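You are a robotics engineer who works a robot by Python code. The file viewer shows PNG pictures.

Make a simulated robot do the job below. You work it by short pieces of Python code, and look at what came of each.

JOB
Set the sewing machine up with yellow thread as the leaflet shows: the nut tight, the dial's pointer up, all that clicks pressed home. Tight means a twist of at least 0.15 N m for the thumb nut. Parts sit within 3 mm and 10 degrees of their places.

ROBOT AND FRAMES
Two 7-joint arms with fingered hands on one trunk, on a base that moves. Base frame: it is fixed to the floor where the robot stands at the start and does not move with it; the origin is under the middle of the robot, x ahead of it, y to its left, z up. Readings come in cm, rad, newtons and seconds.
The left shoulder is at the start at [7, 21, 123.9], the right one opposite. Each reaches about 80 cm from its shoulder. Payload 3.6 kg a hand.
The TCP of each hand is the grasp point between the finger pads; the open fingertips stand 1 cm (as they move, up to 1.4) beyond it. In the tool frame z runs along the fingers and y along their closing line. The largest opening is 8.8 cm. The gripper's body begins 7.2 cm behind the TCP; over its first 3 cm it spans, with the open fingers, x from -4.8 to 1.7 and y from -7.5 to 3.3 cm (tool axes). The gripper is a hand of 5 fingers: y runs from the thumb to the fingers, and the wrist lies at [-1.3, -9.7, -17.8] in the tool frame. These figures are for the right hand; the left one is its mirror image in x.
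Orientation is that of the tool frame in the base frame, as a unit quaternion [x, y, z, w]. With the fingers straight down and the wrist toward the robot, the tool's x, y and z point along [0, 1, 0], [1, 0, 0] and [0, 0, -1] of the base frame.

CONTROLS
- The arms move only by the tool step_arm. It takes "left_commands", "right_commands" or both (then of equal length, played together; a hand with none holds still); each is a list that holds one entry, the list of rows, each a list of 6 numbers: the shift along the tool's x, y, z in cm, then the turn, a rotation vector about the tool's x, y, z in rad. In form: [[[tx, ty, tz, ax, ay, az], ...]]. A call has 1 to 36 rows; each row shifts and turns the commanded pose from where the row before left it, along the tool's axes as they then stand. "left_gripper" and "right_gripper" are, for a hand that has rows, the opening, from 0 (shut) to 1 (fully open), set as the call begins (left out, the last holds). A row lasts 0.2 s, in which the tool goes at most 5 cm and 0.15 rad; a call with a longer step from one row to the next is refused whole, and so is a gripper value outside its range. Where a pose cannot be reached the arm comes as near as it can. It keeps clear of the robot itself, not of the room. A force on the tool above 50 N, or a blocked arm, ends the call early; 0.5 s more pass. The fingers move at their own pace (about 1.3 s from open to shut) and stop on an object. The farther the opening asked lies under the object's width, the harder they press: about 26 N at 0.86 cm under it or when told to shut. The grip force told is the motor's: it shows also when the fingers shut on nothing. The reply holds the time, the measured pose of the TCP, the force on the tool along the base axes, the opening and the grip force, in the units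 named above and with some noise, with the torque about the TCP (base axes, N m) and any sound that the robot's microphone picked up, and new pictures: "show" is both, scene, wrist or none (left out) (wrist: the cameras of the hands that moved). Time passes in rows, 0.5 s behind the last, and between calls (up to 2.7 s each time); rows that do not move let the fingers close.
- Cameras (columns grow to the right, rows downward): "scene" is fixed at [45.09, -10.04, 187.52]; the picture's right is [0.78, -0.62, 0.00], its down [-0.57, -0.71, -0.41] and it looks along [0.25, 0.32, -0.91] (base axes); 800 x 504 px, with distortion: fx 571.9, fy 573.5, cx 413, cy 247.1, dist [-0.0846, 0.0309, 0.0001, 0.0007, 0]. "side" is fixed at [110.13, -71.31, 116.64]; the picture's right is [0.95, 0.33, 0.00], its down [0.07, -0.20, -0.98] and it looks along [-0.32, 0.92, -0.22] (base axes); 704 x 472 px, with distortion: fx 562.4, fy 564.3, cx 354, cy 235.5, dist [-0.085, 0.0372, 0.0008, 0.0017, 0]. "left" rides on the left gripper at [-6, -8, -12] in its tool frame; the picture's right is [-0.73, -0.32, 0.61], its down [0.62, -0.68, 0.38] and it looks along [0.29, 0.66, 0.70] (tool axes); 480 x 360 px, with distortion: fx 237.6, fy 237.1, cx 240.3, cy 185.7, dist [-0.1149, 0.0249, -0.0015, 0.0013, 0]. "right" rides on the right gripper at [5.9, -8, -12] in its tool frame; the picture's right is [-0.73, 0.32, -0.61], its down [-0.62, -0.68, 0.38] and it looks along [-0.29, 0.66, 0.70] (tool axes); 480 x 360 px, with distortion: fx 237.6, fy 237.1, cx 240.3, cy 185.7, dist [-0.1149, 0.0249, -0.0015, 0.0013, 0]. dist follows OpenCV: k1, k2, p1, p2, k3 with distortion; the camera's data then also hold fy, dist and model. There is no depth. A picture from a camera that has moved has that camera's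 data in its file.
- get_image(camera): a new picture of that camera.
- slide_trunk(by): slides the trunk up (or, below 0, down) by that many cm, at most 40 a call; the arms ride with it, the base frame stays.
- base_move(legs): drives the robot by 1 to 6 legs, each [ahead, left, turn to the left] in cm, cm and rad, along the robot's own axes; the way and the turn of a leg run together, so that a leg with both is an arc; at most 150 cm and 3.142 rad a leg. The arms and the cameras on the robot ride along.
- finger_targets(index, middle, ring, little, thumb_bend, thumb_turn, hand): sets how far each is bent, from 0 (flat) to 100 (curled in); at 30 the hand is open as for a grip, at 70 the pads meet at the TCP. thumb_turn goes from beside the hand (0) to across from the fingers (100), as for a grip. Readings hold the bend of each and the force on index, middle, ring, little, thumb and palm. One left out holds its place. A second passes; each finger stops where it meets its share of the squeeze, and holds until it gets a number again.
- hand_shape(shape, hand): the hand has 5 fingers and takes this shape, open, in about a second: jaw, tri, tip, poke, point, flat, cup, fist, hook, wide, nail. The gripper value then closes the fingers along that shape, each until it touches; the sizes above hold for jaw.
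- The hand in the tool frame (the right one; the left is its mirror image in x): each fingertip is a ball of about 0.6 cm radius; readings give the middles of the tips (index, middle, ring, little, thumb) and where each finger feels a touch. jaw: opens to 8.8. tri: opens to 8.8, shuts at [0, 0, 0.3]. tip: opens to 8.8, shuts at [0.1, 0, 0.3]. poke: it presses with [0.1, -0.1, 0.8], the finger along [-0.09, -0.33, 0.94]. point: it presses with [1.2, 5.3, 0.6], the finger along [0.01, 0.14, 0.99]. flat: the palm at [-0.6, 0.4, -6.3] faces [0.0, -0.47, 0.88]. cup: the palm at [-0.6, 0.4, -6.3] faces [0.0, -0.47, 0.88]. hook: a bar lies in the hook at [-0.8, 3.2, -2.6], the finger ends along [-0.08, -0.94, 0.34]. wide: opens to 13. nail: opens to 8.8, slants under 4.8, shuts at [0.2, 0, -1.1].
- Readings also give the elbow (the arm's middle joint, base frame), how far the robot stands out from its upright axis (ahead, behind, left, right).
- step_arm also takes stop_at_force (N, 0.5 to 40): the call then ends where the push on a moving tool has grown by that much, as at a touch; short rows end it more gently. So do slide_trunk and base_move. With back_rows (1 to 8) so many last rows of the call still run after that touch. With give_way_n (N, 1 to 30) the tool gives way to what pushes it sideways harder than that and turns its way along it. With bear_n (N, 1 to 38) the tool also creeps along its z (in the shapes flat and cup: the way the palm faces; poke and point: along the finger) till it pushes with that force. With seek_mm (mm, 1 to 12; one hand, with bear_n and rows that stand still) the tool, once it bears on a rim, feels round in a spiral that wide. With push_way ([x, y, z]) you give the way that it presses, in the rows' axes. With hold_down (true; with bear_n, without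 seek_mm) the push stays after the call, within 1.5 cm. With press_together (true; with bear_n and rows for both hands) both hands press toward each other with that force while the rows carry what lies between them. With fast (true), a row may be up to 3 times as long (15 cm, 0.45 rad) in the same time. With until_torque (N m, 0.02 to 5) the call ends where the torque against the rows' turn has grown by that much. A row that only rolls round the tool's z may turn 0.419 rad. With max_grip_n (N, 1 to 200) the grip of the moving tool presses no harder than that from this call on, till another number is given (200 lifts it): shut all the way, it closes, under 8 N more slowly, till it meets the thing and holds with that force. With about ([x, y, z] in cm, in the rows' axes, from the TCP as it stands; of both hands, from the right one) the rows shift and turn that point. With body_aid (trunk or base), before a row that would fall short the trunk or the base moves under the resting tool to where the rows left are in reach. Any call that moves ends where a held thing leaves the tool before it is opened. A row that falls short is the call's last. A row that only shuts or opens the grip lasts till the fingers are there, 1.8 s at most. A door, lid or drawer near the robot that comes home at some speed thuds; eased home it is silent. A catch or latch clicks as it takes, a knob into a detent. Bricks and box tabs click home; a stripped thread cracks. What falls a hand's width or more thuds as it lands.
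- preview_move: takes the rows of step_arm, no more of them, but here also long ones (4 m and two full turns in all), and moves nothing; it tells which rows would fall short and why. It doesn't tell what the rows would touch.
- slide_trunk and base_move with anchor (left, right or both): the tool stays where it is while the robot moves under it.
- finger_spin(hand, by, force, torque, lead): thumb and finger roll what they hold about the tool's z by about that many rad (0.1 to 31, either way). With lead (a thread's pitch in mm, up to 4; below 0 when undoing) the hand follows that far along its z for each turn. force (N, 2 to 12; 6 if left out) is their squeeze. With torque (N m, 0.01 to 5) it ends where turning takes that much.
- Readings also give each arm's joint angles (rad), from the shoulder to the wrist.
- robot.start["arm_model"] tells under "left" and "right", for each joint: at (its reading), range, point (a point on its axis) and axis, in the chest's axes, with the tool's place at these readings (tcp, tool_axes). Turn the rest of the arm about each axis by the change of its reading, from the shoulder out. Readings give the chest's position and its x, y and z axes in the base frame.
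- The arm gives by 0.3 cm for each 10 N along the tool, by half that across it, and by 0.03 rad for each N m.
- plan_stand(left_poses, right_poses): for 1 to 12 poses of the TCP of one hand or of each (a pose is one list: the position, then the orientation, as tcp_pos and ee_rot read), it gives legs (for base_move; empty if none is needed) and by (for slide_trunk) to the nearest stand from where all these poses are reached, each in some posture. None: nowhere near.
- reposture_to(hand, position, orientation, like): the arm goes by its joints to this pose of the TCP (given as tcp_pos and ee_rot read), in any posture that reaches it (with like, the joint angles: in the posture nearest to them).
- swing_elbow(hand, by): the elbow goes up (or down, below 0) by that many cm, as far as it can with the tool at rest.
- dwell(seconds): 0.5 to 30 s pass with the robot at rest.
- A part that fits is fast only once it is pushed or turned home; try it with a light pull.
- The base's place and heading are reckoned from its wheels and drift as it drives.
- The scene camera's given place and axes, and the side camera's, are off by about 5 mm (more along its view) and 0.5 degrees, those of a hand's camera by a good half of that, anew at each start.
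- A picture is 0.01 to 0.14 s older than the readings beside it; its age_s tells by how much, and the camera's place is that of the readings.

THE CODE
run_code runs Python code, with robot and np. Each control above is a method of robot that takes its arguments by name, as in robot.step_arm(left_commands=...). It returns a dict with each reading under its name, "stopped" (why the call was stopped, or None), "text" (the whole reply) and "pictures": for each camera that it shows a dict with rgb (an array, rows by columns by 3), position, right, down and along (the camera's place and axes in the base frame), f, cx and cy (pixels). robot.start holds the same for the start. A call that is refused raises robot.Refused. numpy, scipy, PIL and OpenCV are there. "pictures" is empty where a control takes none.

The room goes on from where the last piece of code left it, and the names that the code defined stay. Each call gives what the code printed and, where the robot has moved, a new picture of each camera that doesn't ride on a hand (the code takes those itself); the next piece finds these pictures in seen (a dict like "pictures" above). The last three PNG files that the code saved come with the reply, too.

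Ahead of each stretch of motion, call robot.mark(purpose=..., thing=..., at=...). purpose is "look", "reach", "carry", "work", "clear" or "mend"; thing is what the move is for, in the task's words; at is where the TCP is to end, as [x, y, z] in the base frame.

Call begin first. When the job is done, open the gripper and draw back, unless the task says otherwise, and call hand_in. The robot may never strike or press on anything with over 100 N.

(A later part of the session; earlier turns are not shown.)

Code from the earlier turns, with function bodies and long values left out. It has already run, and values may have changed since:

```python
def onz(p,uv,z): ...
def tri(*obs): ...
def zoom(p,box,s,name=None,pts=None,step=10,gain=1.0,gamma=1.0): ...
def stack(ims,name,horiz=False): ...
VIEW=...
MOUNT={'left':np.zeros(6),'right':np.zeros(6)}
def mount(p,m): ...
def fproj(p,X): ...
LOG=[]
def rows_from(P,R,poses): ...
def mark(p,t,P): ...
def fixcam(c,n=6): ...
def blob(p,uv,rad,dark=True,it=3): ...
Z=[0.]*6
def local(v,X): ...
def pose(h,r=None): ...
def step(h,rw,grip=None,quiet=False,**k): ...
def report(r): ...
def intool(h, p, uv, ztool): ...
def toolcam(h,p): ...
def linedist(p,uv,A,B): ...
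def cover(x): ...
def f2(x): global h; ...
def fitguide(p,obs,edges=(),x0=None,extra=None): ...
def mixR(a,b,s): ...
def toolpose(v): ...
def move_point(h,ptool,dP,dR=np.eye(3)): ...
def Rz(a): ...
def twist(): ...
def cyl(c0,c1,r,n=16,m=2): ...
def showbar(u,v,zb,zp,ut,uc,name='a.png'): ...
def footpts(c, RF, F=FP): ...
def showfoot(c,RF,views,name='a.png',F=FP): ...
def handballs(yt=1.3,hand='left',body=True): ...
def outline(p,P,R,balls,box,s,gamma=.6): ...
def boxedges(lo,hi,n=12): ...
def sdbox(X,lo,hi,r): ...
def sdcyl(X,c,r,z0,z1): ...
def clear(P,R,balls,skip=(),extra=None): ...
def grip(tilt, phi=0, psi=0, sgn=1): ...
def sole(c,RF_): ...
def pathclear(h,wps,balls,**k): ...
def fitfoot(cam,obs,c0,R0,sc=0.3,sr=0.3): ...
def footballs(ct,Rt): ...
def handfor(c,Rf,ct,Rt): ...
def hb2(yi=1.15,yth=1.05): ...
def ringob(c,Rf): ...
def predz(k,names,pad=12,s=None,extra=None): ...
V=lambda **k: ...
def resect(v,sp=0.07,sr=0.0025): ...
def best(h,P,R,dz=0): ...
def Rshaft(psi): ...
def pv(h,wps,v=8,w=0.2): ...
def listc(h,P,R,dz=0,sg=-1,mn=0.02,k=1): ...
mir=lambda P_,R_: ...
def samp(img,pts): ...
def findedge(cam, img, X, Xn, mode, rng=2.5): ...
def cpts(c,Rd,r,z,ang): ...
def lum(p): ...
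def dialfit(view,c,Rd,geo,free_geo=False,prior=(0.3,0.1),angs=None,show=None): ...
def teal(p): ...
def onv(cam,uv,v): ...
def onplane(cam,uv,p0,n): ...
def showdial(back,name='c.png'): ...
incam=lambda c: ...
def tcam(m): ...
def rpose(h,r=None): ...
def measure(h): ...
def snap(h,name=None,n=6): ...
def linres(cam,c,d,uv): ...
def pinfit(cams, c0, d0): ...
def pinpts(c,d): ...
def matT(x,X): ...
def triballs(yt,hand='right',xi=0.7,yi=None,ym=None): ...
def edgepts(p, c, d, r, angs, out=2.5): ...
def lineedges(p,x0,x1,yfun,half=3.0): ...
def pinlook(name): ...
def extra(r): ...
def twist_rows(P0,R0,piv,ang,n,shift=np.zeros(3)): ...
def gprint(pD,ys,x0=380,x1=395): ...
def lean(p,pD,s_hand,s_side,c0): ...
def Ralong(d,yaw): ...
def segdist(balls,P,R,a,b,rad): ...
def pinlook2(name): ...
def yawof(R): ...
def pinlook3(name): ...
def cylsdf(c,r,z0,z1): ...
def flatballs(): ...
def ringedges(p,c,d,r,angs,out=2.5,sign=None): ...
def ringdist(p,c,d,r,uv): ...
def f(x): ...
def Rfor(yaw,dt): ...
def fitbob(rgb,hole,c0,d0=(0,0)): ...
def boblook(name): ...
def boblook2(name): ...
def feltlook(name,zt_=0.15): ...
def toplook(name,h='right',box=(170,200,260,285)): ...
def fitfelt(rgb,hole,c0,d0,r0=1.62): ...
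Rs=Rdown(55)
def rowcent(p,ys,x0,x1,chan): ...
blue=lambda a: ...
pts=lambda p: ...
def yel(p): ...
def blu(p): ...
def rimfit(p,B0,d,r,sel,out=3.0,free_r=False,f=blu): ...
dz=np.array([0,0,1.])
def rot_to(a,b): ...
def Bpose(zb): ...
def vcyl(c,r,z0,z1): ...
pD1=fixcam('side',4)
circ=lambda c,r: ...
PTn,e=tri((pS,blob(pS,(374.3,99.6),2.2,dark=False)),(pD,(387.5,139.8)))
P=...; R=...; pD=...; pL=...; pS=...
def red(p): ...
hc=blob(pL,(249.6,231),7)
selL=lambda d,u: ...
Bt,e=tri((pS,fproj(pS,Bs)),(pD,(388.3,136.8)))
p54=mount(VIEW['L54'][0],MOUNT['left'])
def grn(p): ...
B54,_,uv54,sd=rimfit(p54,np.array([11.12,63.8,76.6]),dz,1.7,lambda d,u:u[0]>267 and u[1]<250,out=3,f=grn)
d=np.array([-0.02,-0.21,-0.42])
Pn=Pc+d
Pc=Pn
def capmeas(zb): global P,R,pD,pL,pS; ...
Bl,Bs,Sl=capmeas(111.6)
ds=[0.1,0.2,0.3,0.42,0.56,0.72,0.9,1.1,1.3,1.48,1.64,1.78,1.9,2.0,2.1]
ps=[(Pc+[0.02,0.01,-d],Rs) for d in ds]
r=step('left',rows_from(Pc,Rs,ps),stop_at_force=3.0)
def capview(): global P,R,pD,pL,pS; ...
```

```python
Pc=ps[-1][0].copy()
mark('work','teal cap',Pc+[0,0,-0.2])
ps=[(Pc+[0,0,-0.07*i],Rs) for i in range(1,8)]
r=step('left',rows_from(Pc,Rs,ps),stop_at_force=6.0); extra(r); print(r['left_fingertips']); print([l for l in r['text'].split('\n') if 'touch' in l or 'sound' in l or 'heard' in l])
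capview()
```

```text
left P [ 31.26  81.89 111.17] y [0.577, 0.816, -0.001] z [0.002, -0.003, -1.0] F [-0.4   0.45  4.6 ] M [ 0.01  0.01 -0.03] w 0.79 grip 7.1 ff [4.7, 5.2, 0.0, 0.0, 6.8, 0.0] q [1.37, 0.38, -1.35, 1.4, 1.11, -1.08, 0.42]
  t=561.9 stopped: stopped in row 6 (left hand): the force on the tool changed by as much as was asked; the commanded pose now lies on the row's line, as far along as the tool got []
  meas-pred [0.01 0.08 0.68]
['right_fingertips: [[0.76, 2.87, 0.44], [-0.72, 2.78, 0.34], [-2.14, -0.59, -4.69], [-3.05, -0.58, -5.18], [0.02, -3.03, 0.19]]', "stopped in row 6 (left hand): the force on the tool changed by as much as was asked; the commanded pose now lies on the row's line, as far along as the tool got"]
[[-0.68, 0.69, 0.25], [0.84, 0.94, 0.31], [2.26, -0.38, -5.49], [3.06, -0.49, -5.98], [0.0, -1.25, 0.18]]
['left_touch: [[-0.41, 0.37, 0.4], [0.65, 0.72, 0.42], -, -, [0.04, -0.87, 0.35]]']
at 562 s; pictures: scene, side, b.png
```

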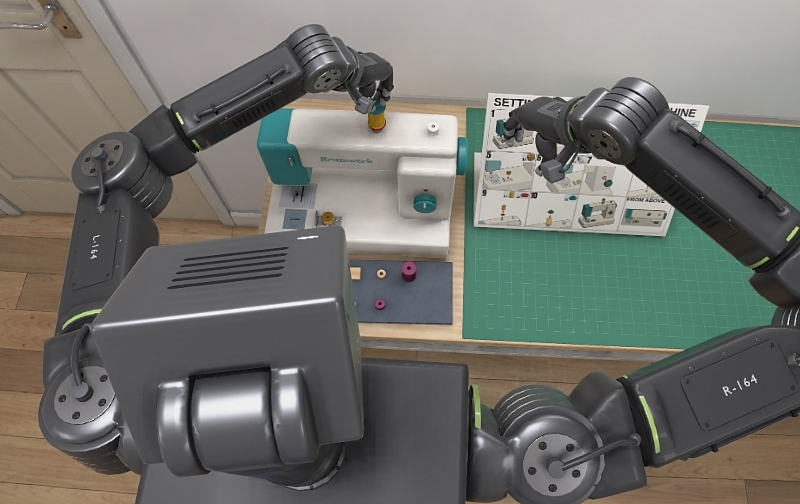

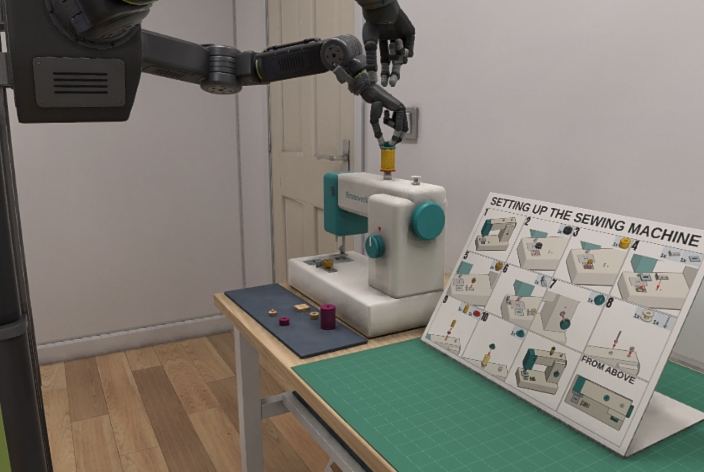

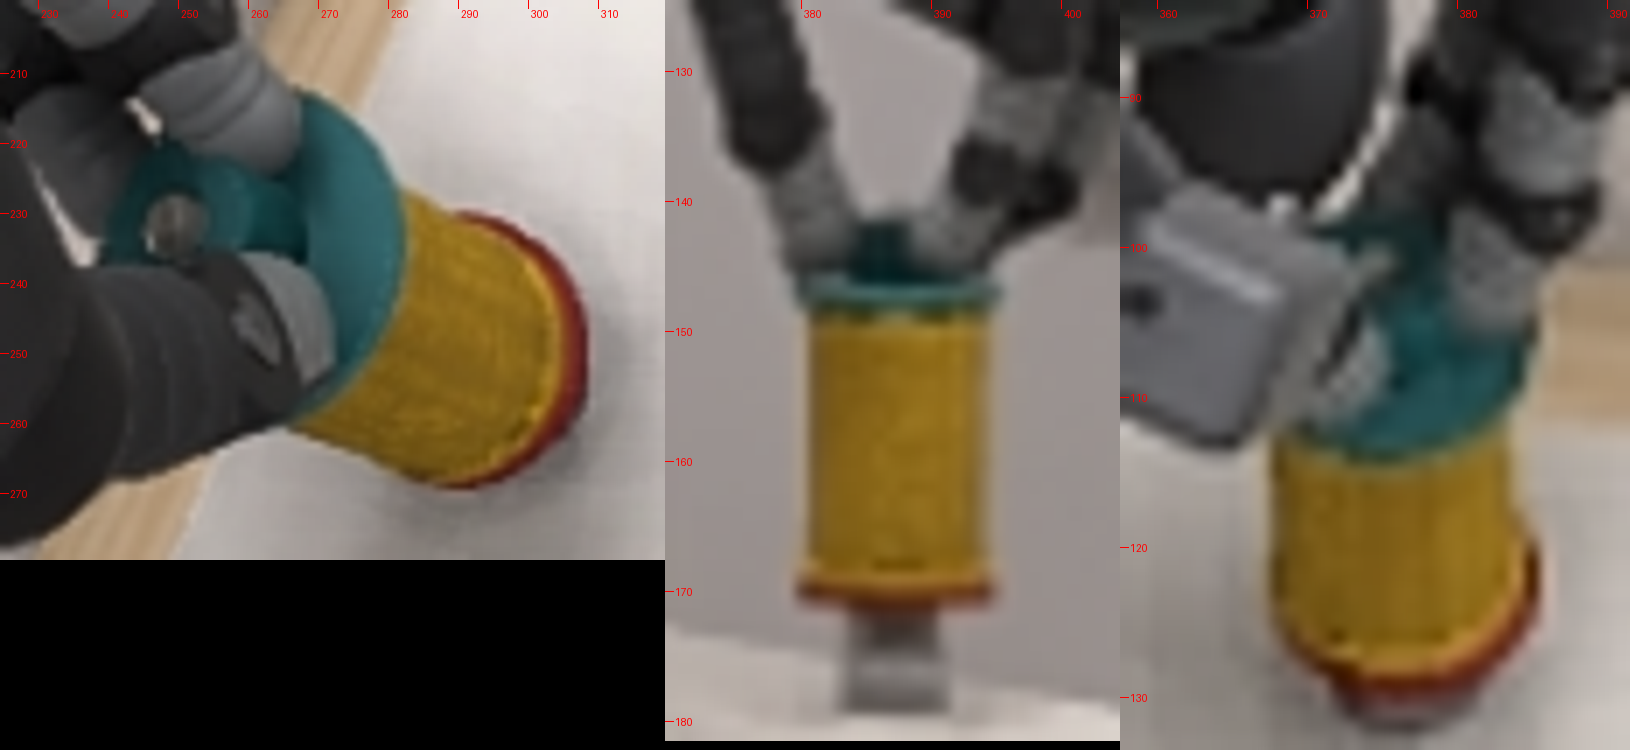

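```python
print(list(VIEW.keys()))
pS=fixcam('scene',16); pD=fixcam('side',16)
a=zoom(pS,(474,180,620,238),12,None,step=20)
b=zoom(pD,(420,290,680,440),7,None,step=20)
stack([a,b],'b.png')
im=np.asarray(pD['rgb']).astype(float)
for y in range(138,152): print(y,im[y,381].round(),im[y,384].round(),im[y,387].round(),im[y,392].round())
print([ (k,v) for l in LOG[-400:] for k,v in l.items() if 'heard' in k or 'sound' in k])
print([ [x for x in l['text'].split('\n') if 'heard' in x or 'clock' in x] for l in LOG if 'heard' in l['text']])
```

```text
['S', 'D', 'L', 'R', 'L1', 'R1', 'L2', 'L3', 'L5', 'L9', 'L14', 'L17', 'L20', 'L23', 'L24', 'L26', 'L29', 'L30', 'L31', 'L32', 'L33', 'L34', 'L35', 'L36', 'L37', 'L38', 'L39', 'L40', 'L41', 'L42', 'L43', 'L44', 'L45', 'L46', 'R2', 'R3', 'R4', 'R5', 'R6', 'R7', 'R8', 'R9', 'R10', 'R11', 'R12', 'R13', 'R14', 'R15', 'R16', 'R17', 'R18', 'R19', 'R20', 'R21', 'R22', 'R23', 'R24', 'R25', 'R26', 'R27', 'R28', 'R29', 'R30', 'R31', 'R32', 'R33', 'R34', 'R35', 'R36', 'R37', 'R38', 'R39', 'R40', 'R41', 'R42', 'R43', 'R44', 'R45', 'R46', 'R47', 'R48', 'R49', 'R50', 'R51', 'R52', 'R53', 'R54', 'R55', 'R56', 'R57', 'R58', 'R59', 'R60', 'R61', 'R62', 'R63', 'R64', 'R65', 'R66', 'R67', 'R68', 'R69', 'R70', 'R71', 'R72', 'R73', 'R74', 'L47', 'L48', 'L49', 'L50', 'L51', 'L52', 'L53', 'L54', 'L55', 'L56', 'L57']
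138 [96. 94. 93.] [158. 152. 151.] [159. 152. 151.] [44. 41. 41.]
139 [95. 93. 93.] [143. 138. 137.] [159. 152. 150.] [49. 47. 46.]
140 [91. 90. 89.] [123. 119. 119.] [144. 139. 137.] [75. 73. 73.]
141 [89. 88. 86.] [86. 86. 85.] [101. 102. 100.] [86. 85. 84.]
142 [94. 93. 92.] [58. 61. 61.] [36. 45. 44.] [91. 90. 88.]
143 [80. 80. 78.] [49. 56. 56.] [20. 35. 36.] [80. 78. 76.]
144 [65. 65. 64.] [31. 41. 41.] [18. 36. 36.] [82. 82. 81.]
145 [49. 52. 50.] [19. 33. 33.] [ 8. 30. 31.] [58. 63. 62.]
146 [71. 79. 78.] [33. 55. 55.] [ 7. 37. 38.] [44. 60. 58.]
147 [67. 79. 75.] [69. 96. 92.] [59. 93. 90.] [71. 94. 87.]
148 [67. 71. 58.] [46. 61. 42.] [64. 83. 65.] [65. 78. 54.]
149 [86. 75. 49.] [74. 66. 23.] [119. 112.  67.] [109.  98.  45.]
150 [118.  97.  61.] [120.  94.  30.] [142. 116.  46.] [152. 123.  48.]
151 [116.  92.  53.] [121.  89.  17.] [138. 104.  25.] [147. 112.  30.]
[('heard', 'snap'), ('heard', 'snap'), ('heard', 'snap'), ('heard', 'snap'), ('heard', 'snap')]
[['clock: 58.3', 'heard: snap'], ['clock: 243.8', 'heard: snap'], ['clock: 271.4', 'heard: snap'], ['clock: 466.6', 'heard: snap'], ['clock: 486.7', 'heard: snap']]
at 562 s; pictures: b.png
```

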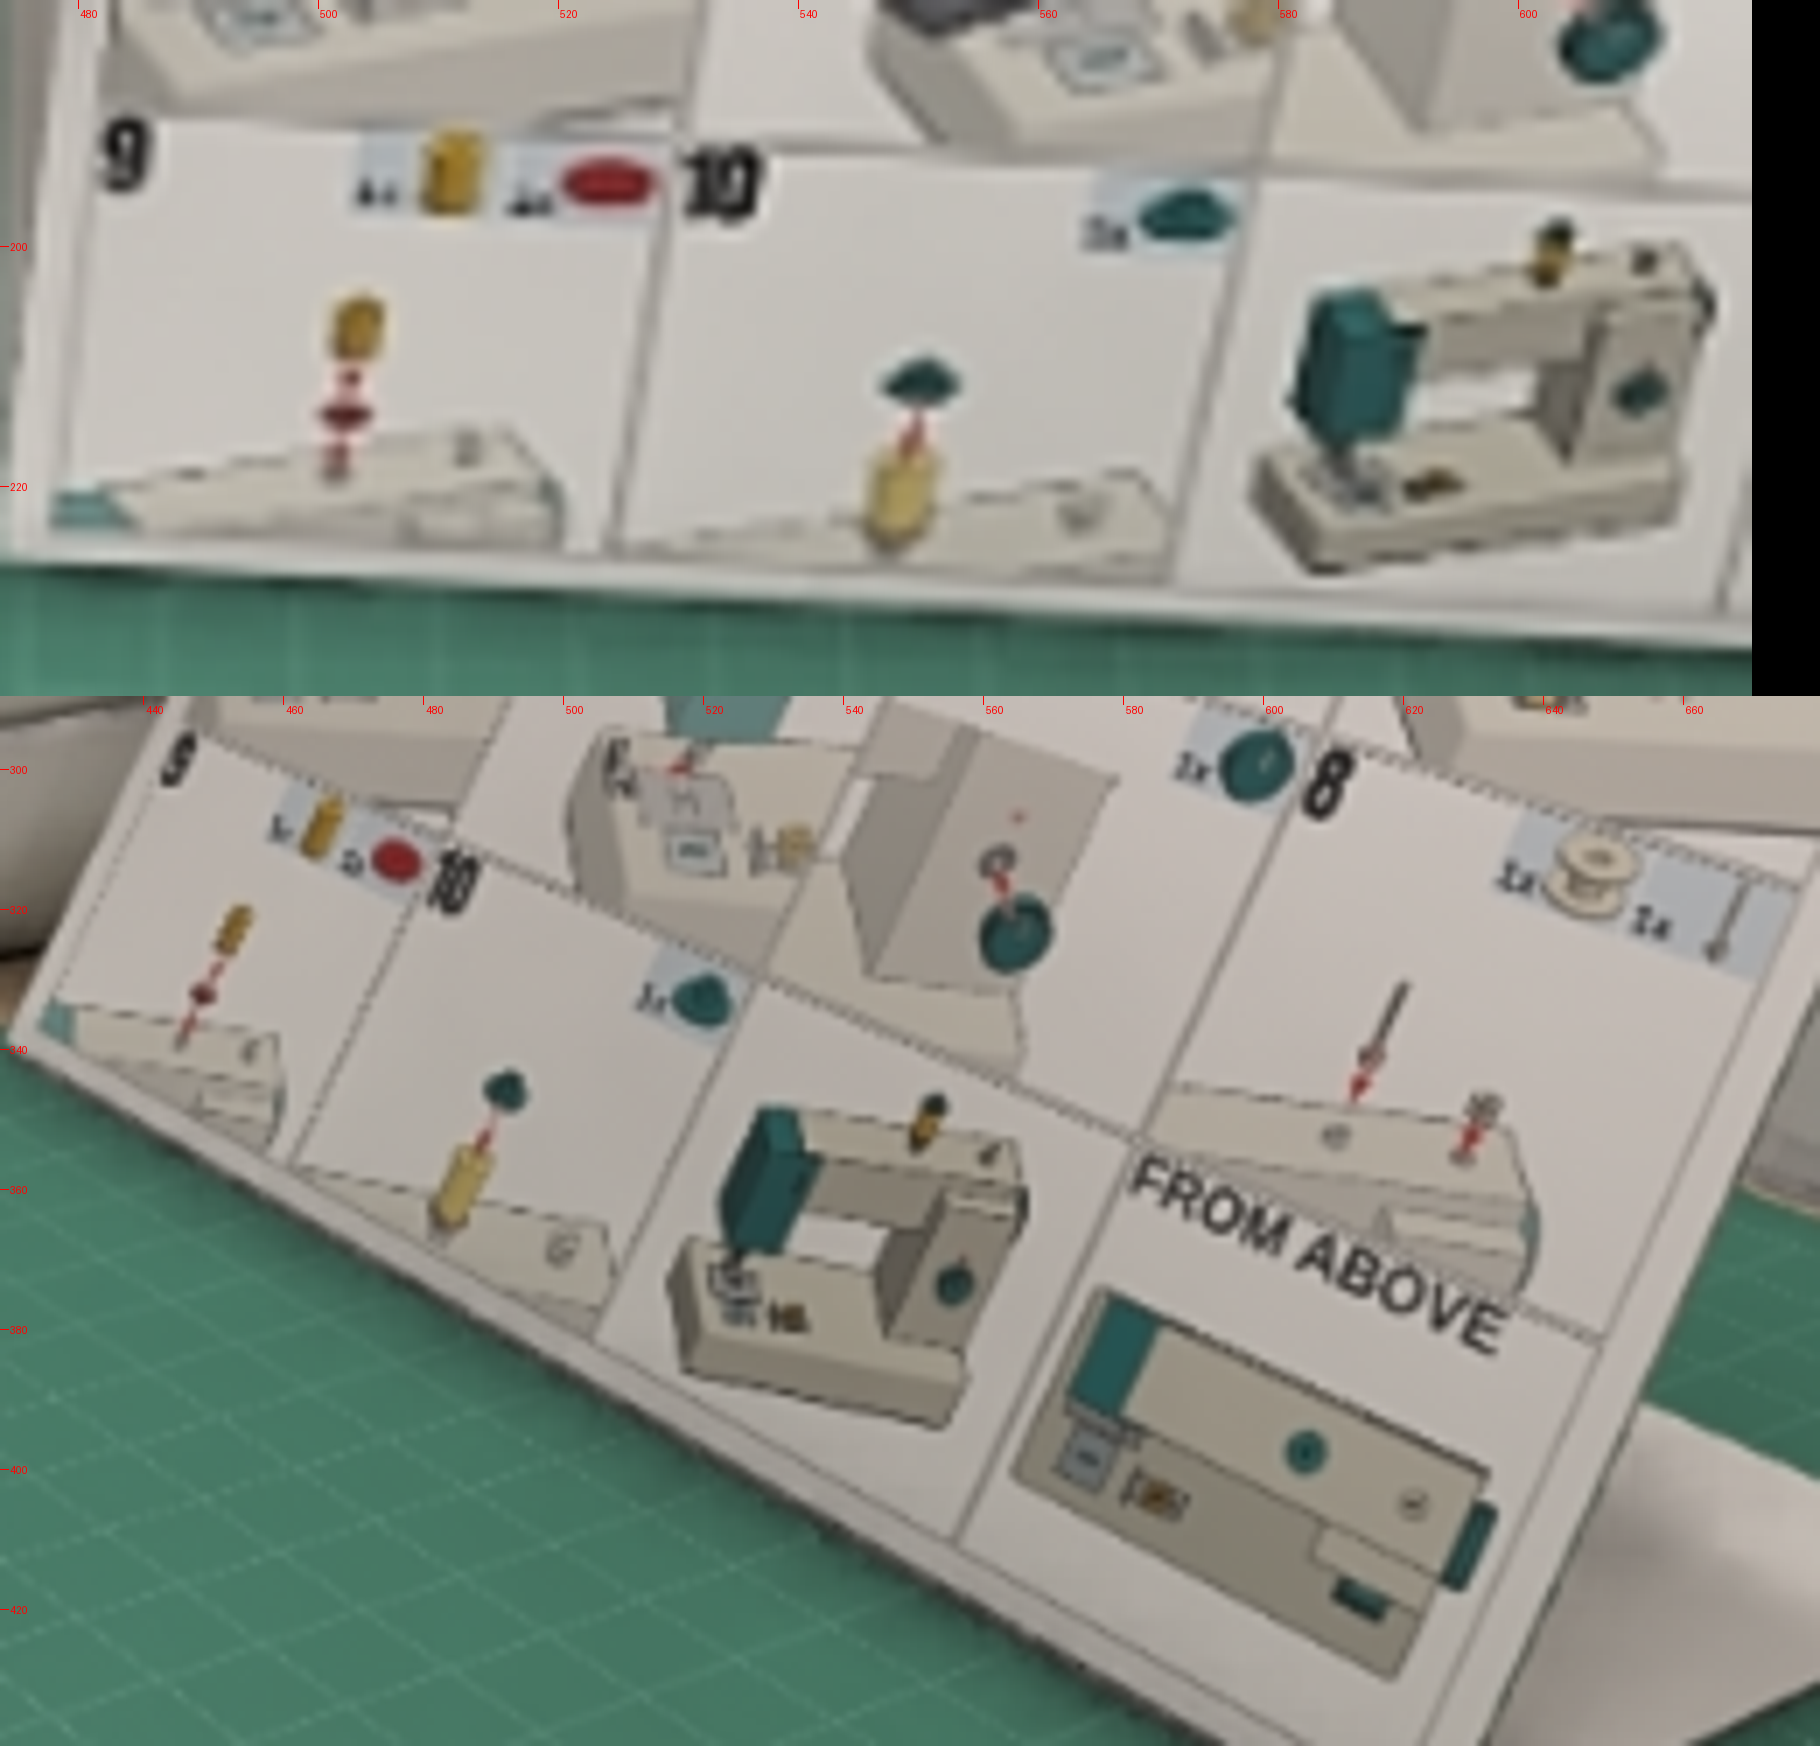

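```python
for l in LOG:
    if 'heard' in l['text']: print(l['clock'],l['left_wrist_force'],l['right_wrist_force'],l['left_tcp_pos'],l['right_tcp_pos'],l['stopped'])
P,R=pose('left')
mark('work','teal cap',P+[0,0,-0.1])
r=step('left',[Z]*8,bear_n=14); extra(r); print(r['left_fingertips']); print([l for l in r['text'].split('\n') if 'left_touch' in l or 'left_mean' in l or 'heard' in l])
capview()
```

```text
58.3 [-1.7, 1.8, -0.4] [0.7, 0.1, -0.6] [58.8, 46.17, 82.5] [70.5, 31.51, 125.94] stopped in row 13 (left hand): the force on the tool changed by as much as was asked; the commanded pose now lies on the row's line, as far along as the tool got
243.8 [-0.7, 0.4, -1.2] [0.9, -0.4, -0.4] [62.85, 52.6, 84.99] [70.46, 31.26, 120.91] stopped in row 10 (left hand): the force on the tool changed by as much as was asked; the commanded pose now lies on the row's line, as far along as the tool got
271.4 [0.8, 0.2, 0.1] [0.2, -0.6, 1.2] [51.64, 57.07, 94.05] [78.76, 28.2, 92.24] stopped in row 13 (right hand): the force on the tool changed by as much as was asked; the commanded pose now lies on the row's line, as far along as the tool got
466.6 [-0.7, 0.0, 0.4] [0.0, 0.0, 10.8] [51.71, 57.03, 94.02] [77.44, 43.42, 104.94] None
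486.7 [0.0, -0.2, -0.3] [-0.4, 1.7, -0.3] [51.6, 57.1, 94.08] [84.75, 34.37, 104.9] stopped in row 12 (right hand): the force on the tool changed by as much as was asked; the commanded pose now lies on the row's line, as far along as the tool got
left P [ 31.23  81.8  110.92] y [0.578, 0.816, 0.006] z [0.004, 0.004, -1.0] F [-0.37 -0.19 13.7 ] M [ 0.03 -0.03 -0.02] w 0.81 grip 7.0 ff [10.3, 7.2, 0.1, 0.0, 10.8, 0.0] q [1.36, 0.38, -1.35, 1.4, 1.1, -1.07, 0.42]
  t=563.8 stopped: None ['heard: snap']
  meas-pred [-0.03 -0.1  -0.26]
['right_mean force: [-0.11, -0.07, 0.1]', 'right_fingertips: [[0.76, 2.87, 0.44], [-0.72, 2.78, 0.34], [-2.14, -0.59, -4.69], [-3.05, -0.58, -5.18], [0.02, -3.03, 0.19]]', 'heard: snap']
[[-0.68, 0.69, 0.25], [0.84, 0.94, 0.31], [2.26, -0.38, -5.49], [3.06, -0.49, -5.98], [0.0, -1.25, 0.18]]
['left_mean force: [0.46, -0.32, 10.55]', 'left_touch: [[-0.42, 0.65, 0.71], [0.66, 0.71, 0.51], -, -, [0.01, -0.99, 0.46]]', 'heard: snap']
at 564 s; pictures: scene, side, b.png
```

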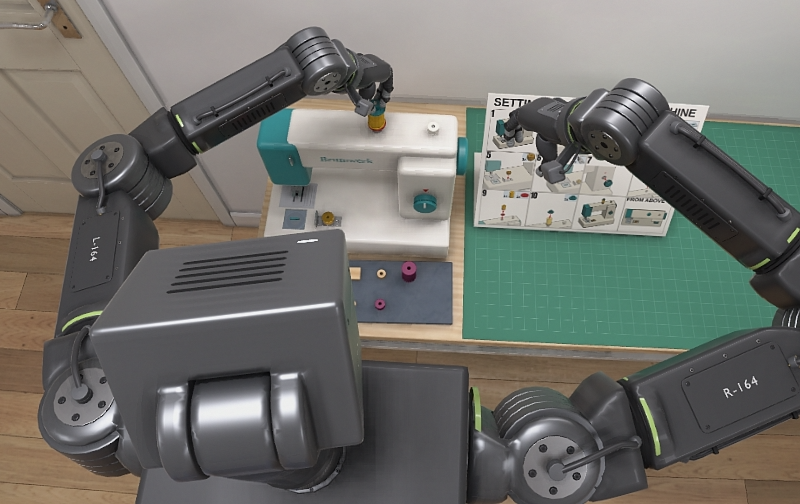

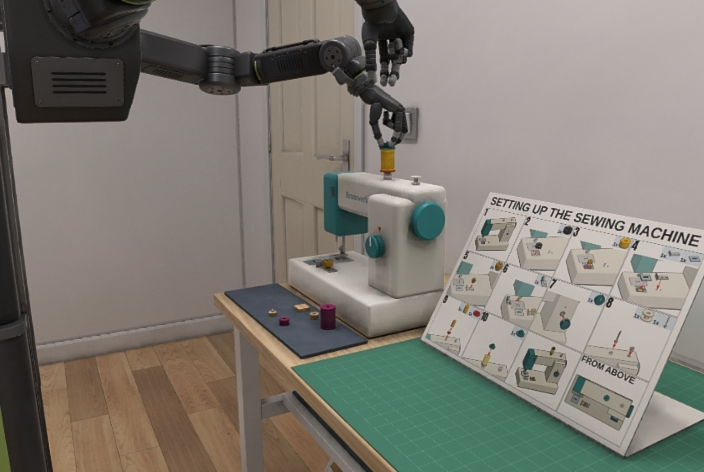

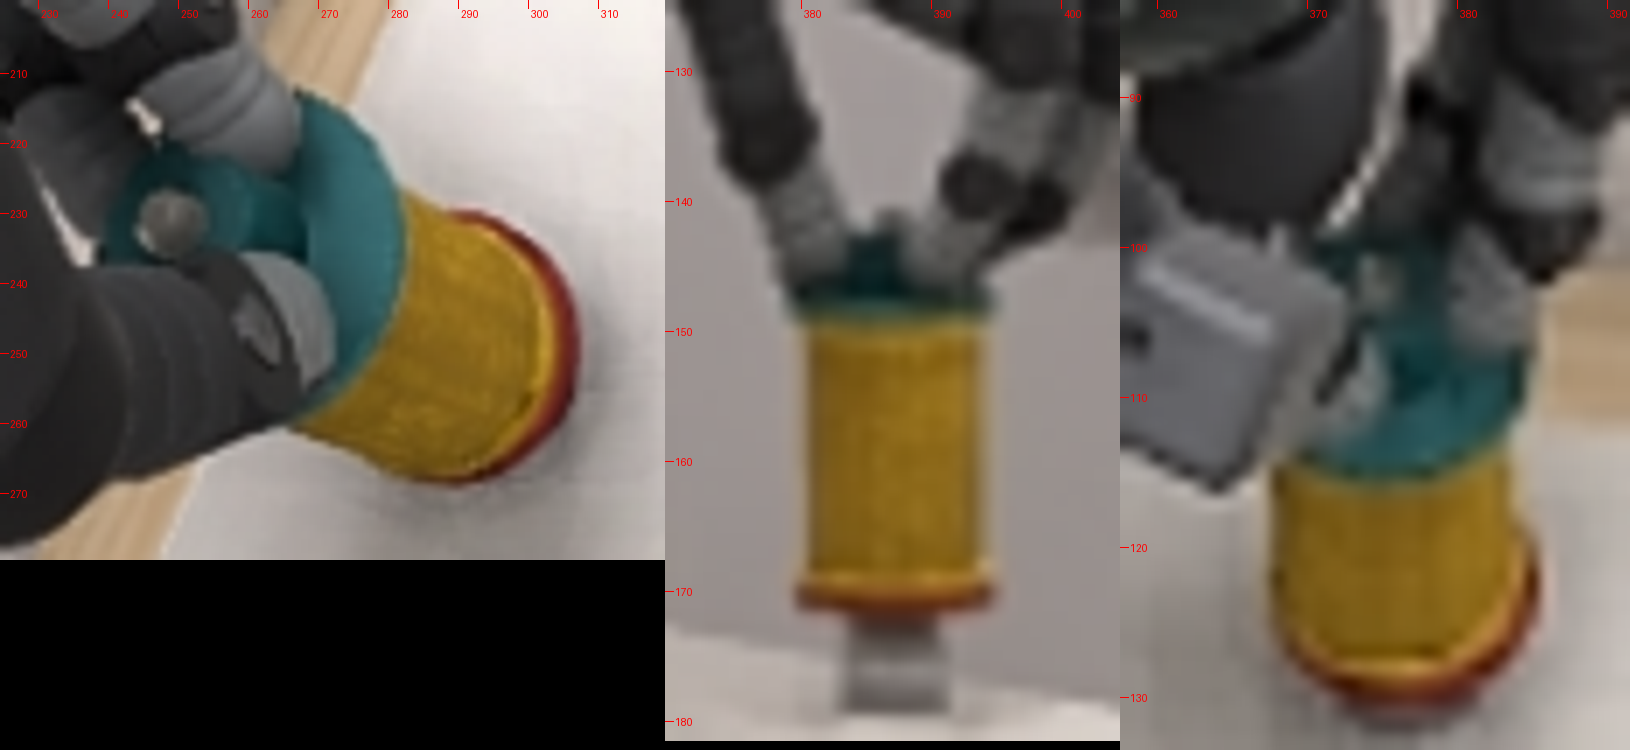

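```python
P,R=pose('left')
mark('work','teal cap',P+[0,0,0.3])
up=lambda d:[float(a) for a in np.r_[R.T@np.array([0,0,d]),0,0,0]]
r=step('left',[up(0.15),up(0.15),up(0.1),Z,Z]); print([l for l in r['text'].split('\n') if 'left_mean' in l or 'heard' in l])
```

```text
left P [ 31.33  81.88 110.89] y [0.577, 0.817, 0.002] z [0.002, 0.001, -1.0] F [-0.32 -0.55  8.  ] M [-0.02 -0.02  0.04] w 0.8 grip 6.9 ff [6.9, 5.8, 0.0, 0.1, 9.2, 0.0] q [1.36, 0.38, -1.34, 1.4, 1.1, -1.08, 0.42]
  t=564.8 stopped: None []
  meas-pred [ 0.09  0.08 -0.43]
['left_mean force: [0.1, -0.36, 8.19]']
at 565 s; pictures: scene, side
```

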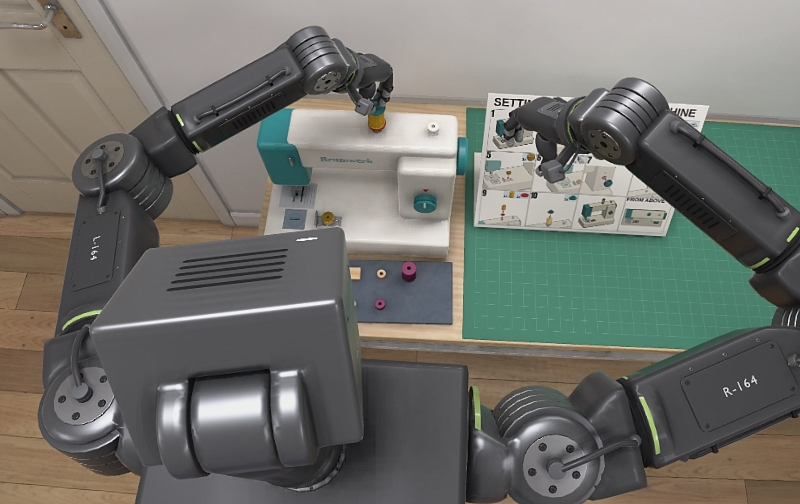

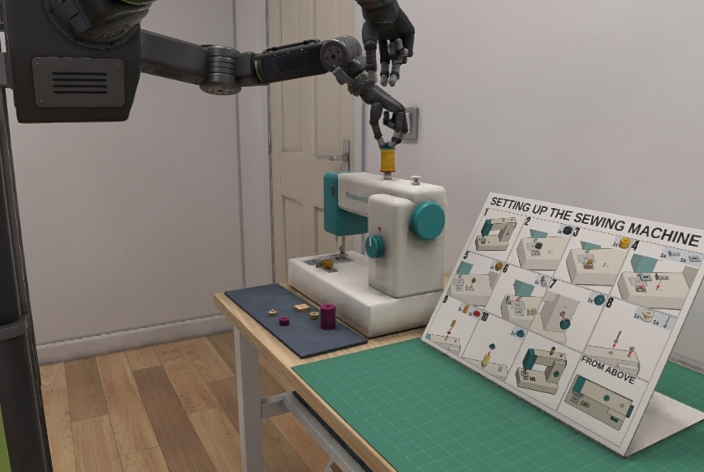

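```python
r=step('left',[up(0.2),up(0.2),up(0.15),up(0.1),up(0.06),Z,Z,Z]); print([l for l in r['text'].split('\n') if 'left_mean' in l or 'heard' in l])
capview()
im=np.asarray(pD['rgb']).astype(float)
for y in list(range(138,152))+list(range(167,179)): print(y,im[y,384].round(),im[y,387].round())
```

```text
left P [ 31.3   81.87 111.46] y [0.577, 0.817, 0.001] z [0.002, -0.0, -1.0] F [-0.33 -0.83 -0.1 ] M [-0.03  0.    0.01] w 0.77 grip 6.8 ff [3.8, 4.1, 0.1, 0.1, 6.0, 0.1] q [1.37, 0.38, -1.34, 1.4, 1.11, -1.09, 0.42]
  t=566.6 stopped: None ['heard: pop']
  meas-pred [-0.06 -0.01 -0.26]
['left_mean force: [0.14, 0.29, -1.2]', 'heard: pop']
138 [150. 145. 144.] [159. 153. 152.]
139 [135. 133. 132.] [157. 156. 155.]
140 [100. 103. 102.] [115. 121. 121.]
141 [56. 64. 63.] [44. 58. 58.]
142 [39. 49. 48.] [22. 40. 40.]
143 [26. 39. 39.] [21. 40. 41.]
144 [14. 30. 30.] [12. 34. 34.]
145 [15. 37. 37.] [ 5. 33. 34.]
146 [43. 68. 68.] [31. 64. 64.]
147 [54. 71. 68.] [48. 75. 71.]
148 [151. 151. 136.] [29. 37. 18.]
149 [114.  97.  59.] [77. 62. 16.]
150 [133. 105.  42.] [150. 121.  46.]
151 [133. 100.  26.] [155. 120.  35.]
167 [127.  93.  19.] [137. 103.  26.]
168 [126.  91.  14.] [136. 100.  20.]
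169 [161. 120.  46.] [158. 116.  39.]
170 [126.  79.  25.] [136.  86.  30.]
171 [84. 40. 14.] [96. 47. 19.]
172 [96. 67. 57.] [77. 45. 34.]
173 [100.  84.  78.] [69. 52. 46.]
174 [106.  97.  92.] [83. 74. 68.]
175 [110. 102.  97.] [96. 89. 84.]
176 [119. 112. 108.] [127. 120. 116.]
177 [111. 105. 101.] [117. 110. 107.]
178 [99. 93. 88.] [101.  94.  91.]
at 567 s; pictures: scene, side, b.png
```

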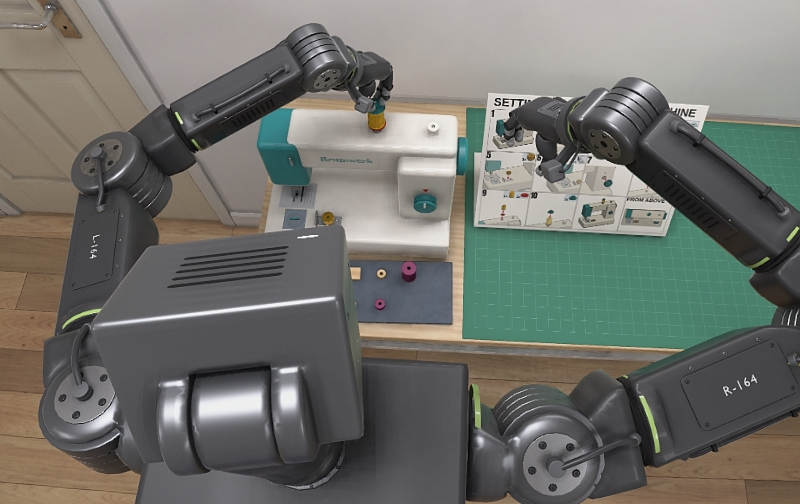

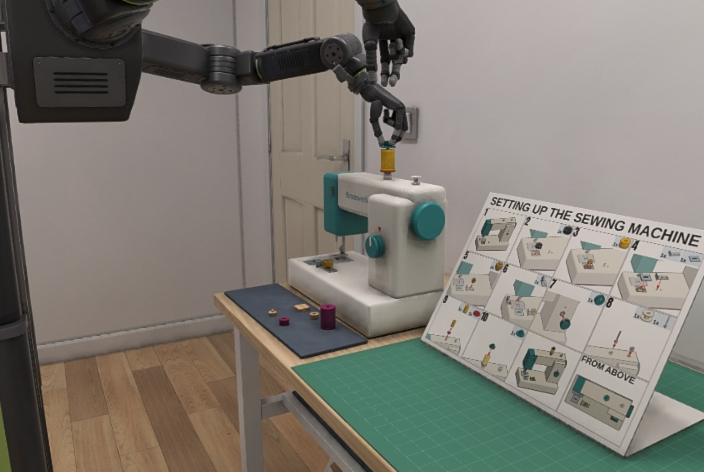

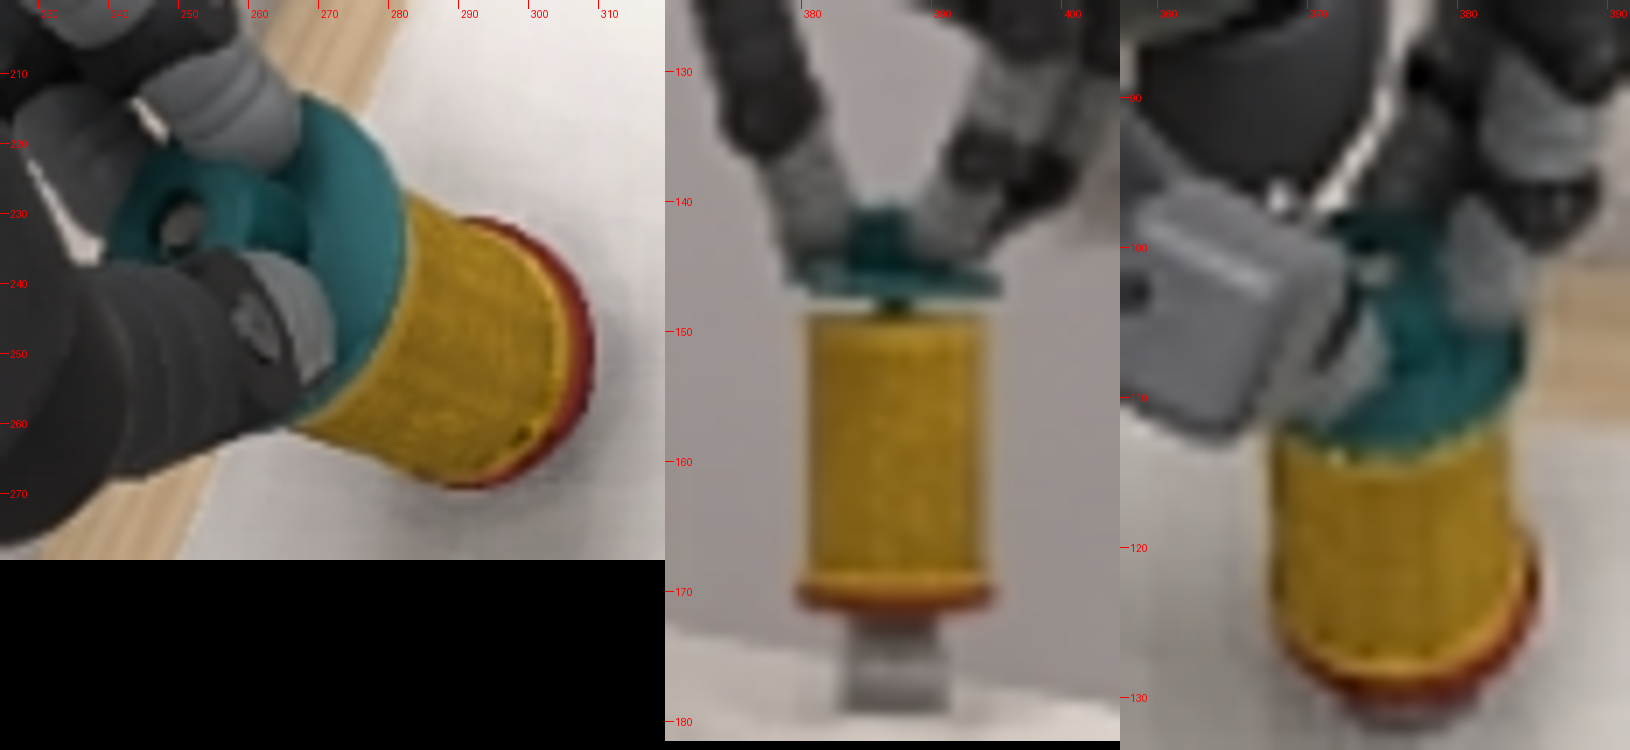

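```python
P,R=pose('left')
a=zoom(pD1,(374,160,400,184),22,None); b=zoom(pD,(374,160,400,184),22,None); stack([a,b],'c.png',True)
mark('mend','teal cap',P+[0,0,-0.5])
r=step('left',[up(0.2),up(0.15),Z,up(-0.2),up(-0.25),up(-0.2),up(-0.12),up(-0.08)]); print([l for l in r['text'].split('\n') if 'left_mean' in l or 'heard' in l])
r=step('left',[Z]*8,bear_n=14); print([l for l in r['text'].split('\n') if 'left_mean' in l or 'heard' in l or 'left_touch' in l])
capview()
im=np.asarray(pD['rgb']).astype(float)
for y in list(range(138,152))+list(range(167,179)): print(y,im[y,384].round(),im[y,387].round())
```

```text
left P [ 31.29  81.85 110.98] y [0.577, 0.817, 0.001] z [0.002, -0.0, -1.0] F [ 0.46 -0.52  3.6 ] M [-0.02 -0.02 -0.02] w 0.79 grip 6.8 ff [6.1, 4.7, 0.1, 0.0, 8.4, 0.0] q [1.36, 0.38, -1.34, 1.4, 1.1, -1.08, 0.42]
  t=568.6 stopped: None []
  meas-pred [-0.01 -0.07  0.06]
[]
left P [ 31.42  81.77 110.92] y [0.576, 0.817, 0.005] z [0.005, 0.002, -1.0] F [ 0.48 -0.24 13.7 ] M [-0.04 -0.02  0.  ] w 0.89 grip 7.7 ff [10.9, 5.1, 0.0, 0.1, 12.2, 0.0] q [1.35, 0.38, -1.34, 1.4, 1.1, -1.08, 0.41]
  t=570.4 stopped: None ['heard: snap']
  meas-pred [ 0.13 -0.07 -0.07]
['left_mean force: [0.41, -0.35, 11.07]', 'left_touch: [[-0.35, 0.61, 0.68], [0.67, 0.7, 0.37], -, -, [-0.14, -1.05, 0.48]]', 'heard: snap']
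138 [161. 154. 153.] [159. 152. 151.]
139 [162. 154. 154.] [159. 152. 151.]
140 [160. 154. 153.] [153. 147. 145.]
141 [153. 149. 148.] [84. 80. 78.]
142 [116. 117. 116.] [53. 54. 53.]
143 [56. 62. 62.] [50. 56. 56.]
144 [30. 41. 41.] [40. 50. 50.]
145 [24. 38. 38.] [34. 46. 46.]
146 [17. 33. 34.] [18. 32. 31.]
147 [11. 29. 28.] [16. 33. 32.]
148 [21. 38. 31.] [75. 94. 87.]
149 [69. 76. 52.] [88. 97. 74.]
150 [103.  92.  46.] [109.  98.  51.]
151 [119.  94.  31.] [129. 103.  37.]
167 [123.  90.  19.] [135. 101.  26.]
168 [119.  84.  12.] [132.  97.  20.]
169 [139.  99.  28.] [144. 104.  30.]
170 [126.  80.  28.] [132.  87.  30.]
171 [87. 44. 17.] [92. 48. 18.]
172 [92. 62. 52.] [73. 42. 30.]
173 [99. 83. 77.] [69. 53. 46.]
174 [106.  97.  92.] [84. 75. 69.]
175 [109. 102.  96.] [102.  95.  89.]
176 [122. 115. 110.] [131. 124. 120.]
177 [113. 106. 102.] [121. 114. 111.]
178 [101.  94.  90.] [103.  97.  94.]
at 570 s; pictures: scene, side, c.png, b.png
```

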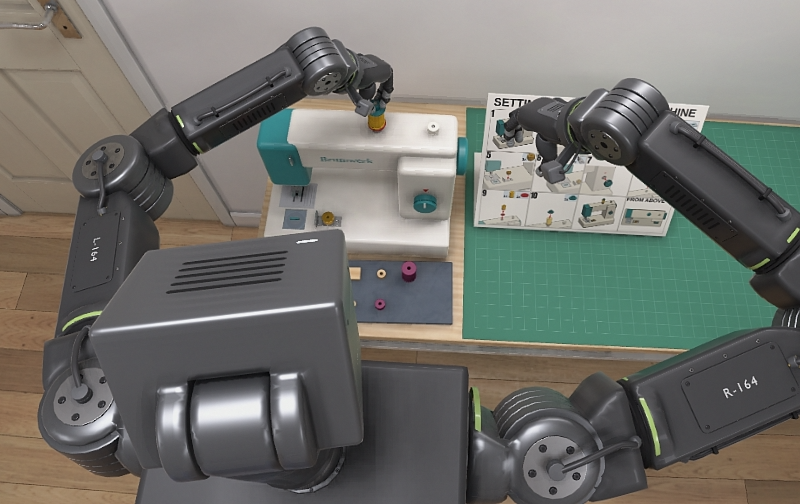

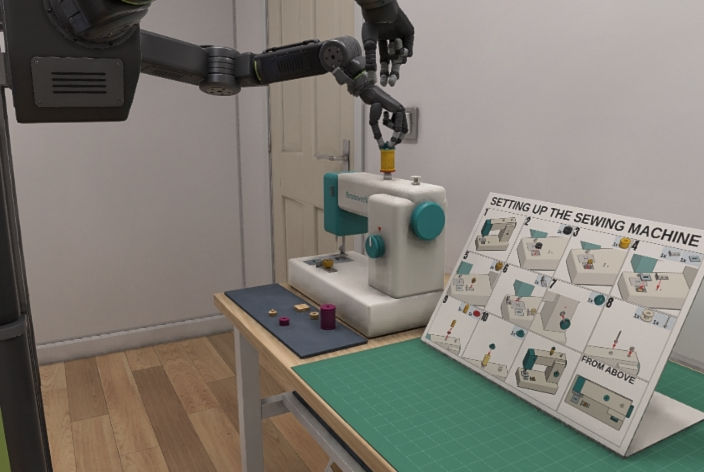

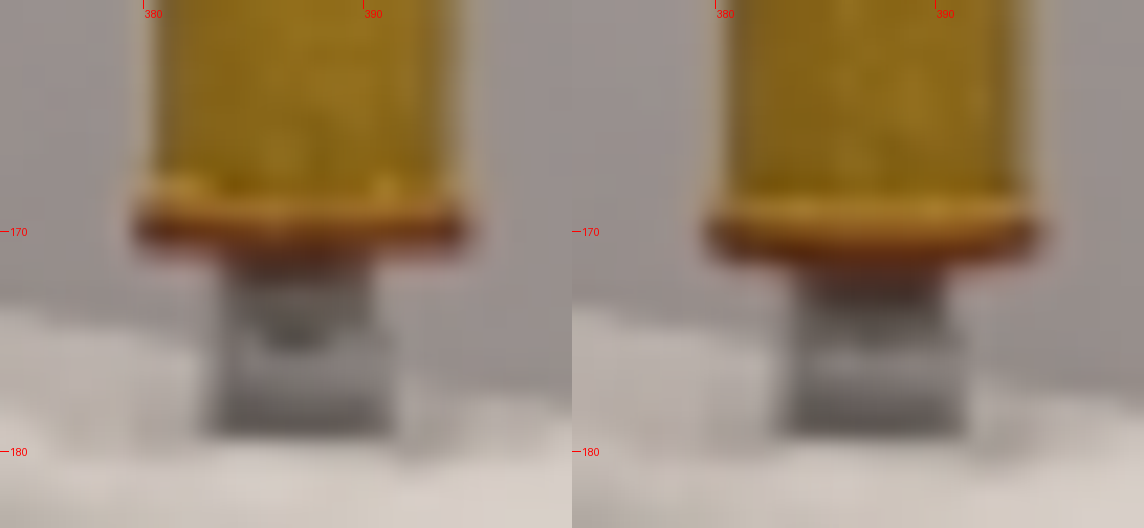

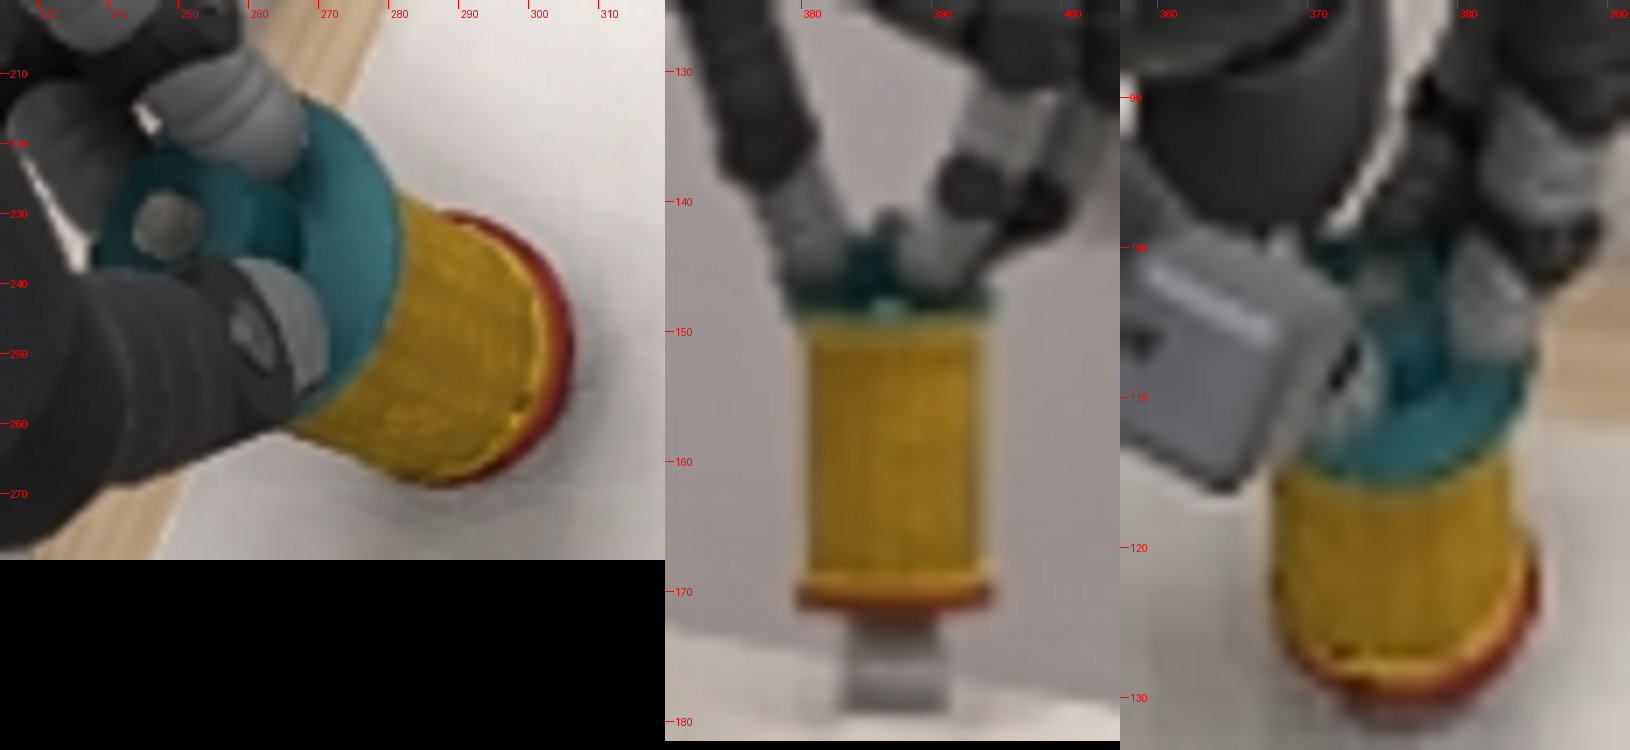

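```python
P,R=pose('left')
mark('work','teal cap',P+[0,0,0.15])
r=step('left',[up(0.25),up(0.25),up(0.15),Z,Z,Z]); print([l for l in r['text'].split('\n') if 'left_mean' in l or 'heard' in l])
```

```text
left P [ 31.25  81.8  110.85] y [0.577, 0.817, 0.0] z [0.003, -0.002, -1.0] F [0.22 0.2  3.2 ] M [ 0.04  0.   -0.06] w 0.78 grip 7.2 ff [5.6, 4.8, 0.0, 0.1, 6.4, 0.0] q [1.36, 0.38, -1.34, 1.4, 1.1, -1.08, 0.42]
  t=571.7 stopped: None []
  meas-pred [-0.17  0.03 -0.72]
['left_mean force: [0.63, 0.17, 2.87]']
at 572 s; pictures: scene, side
```

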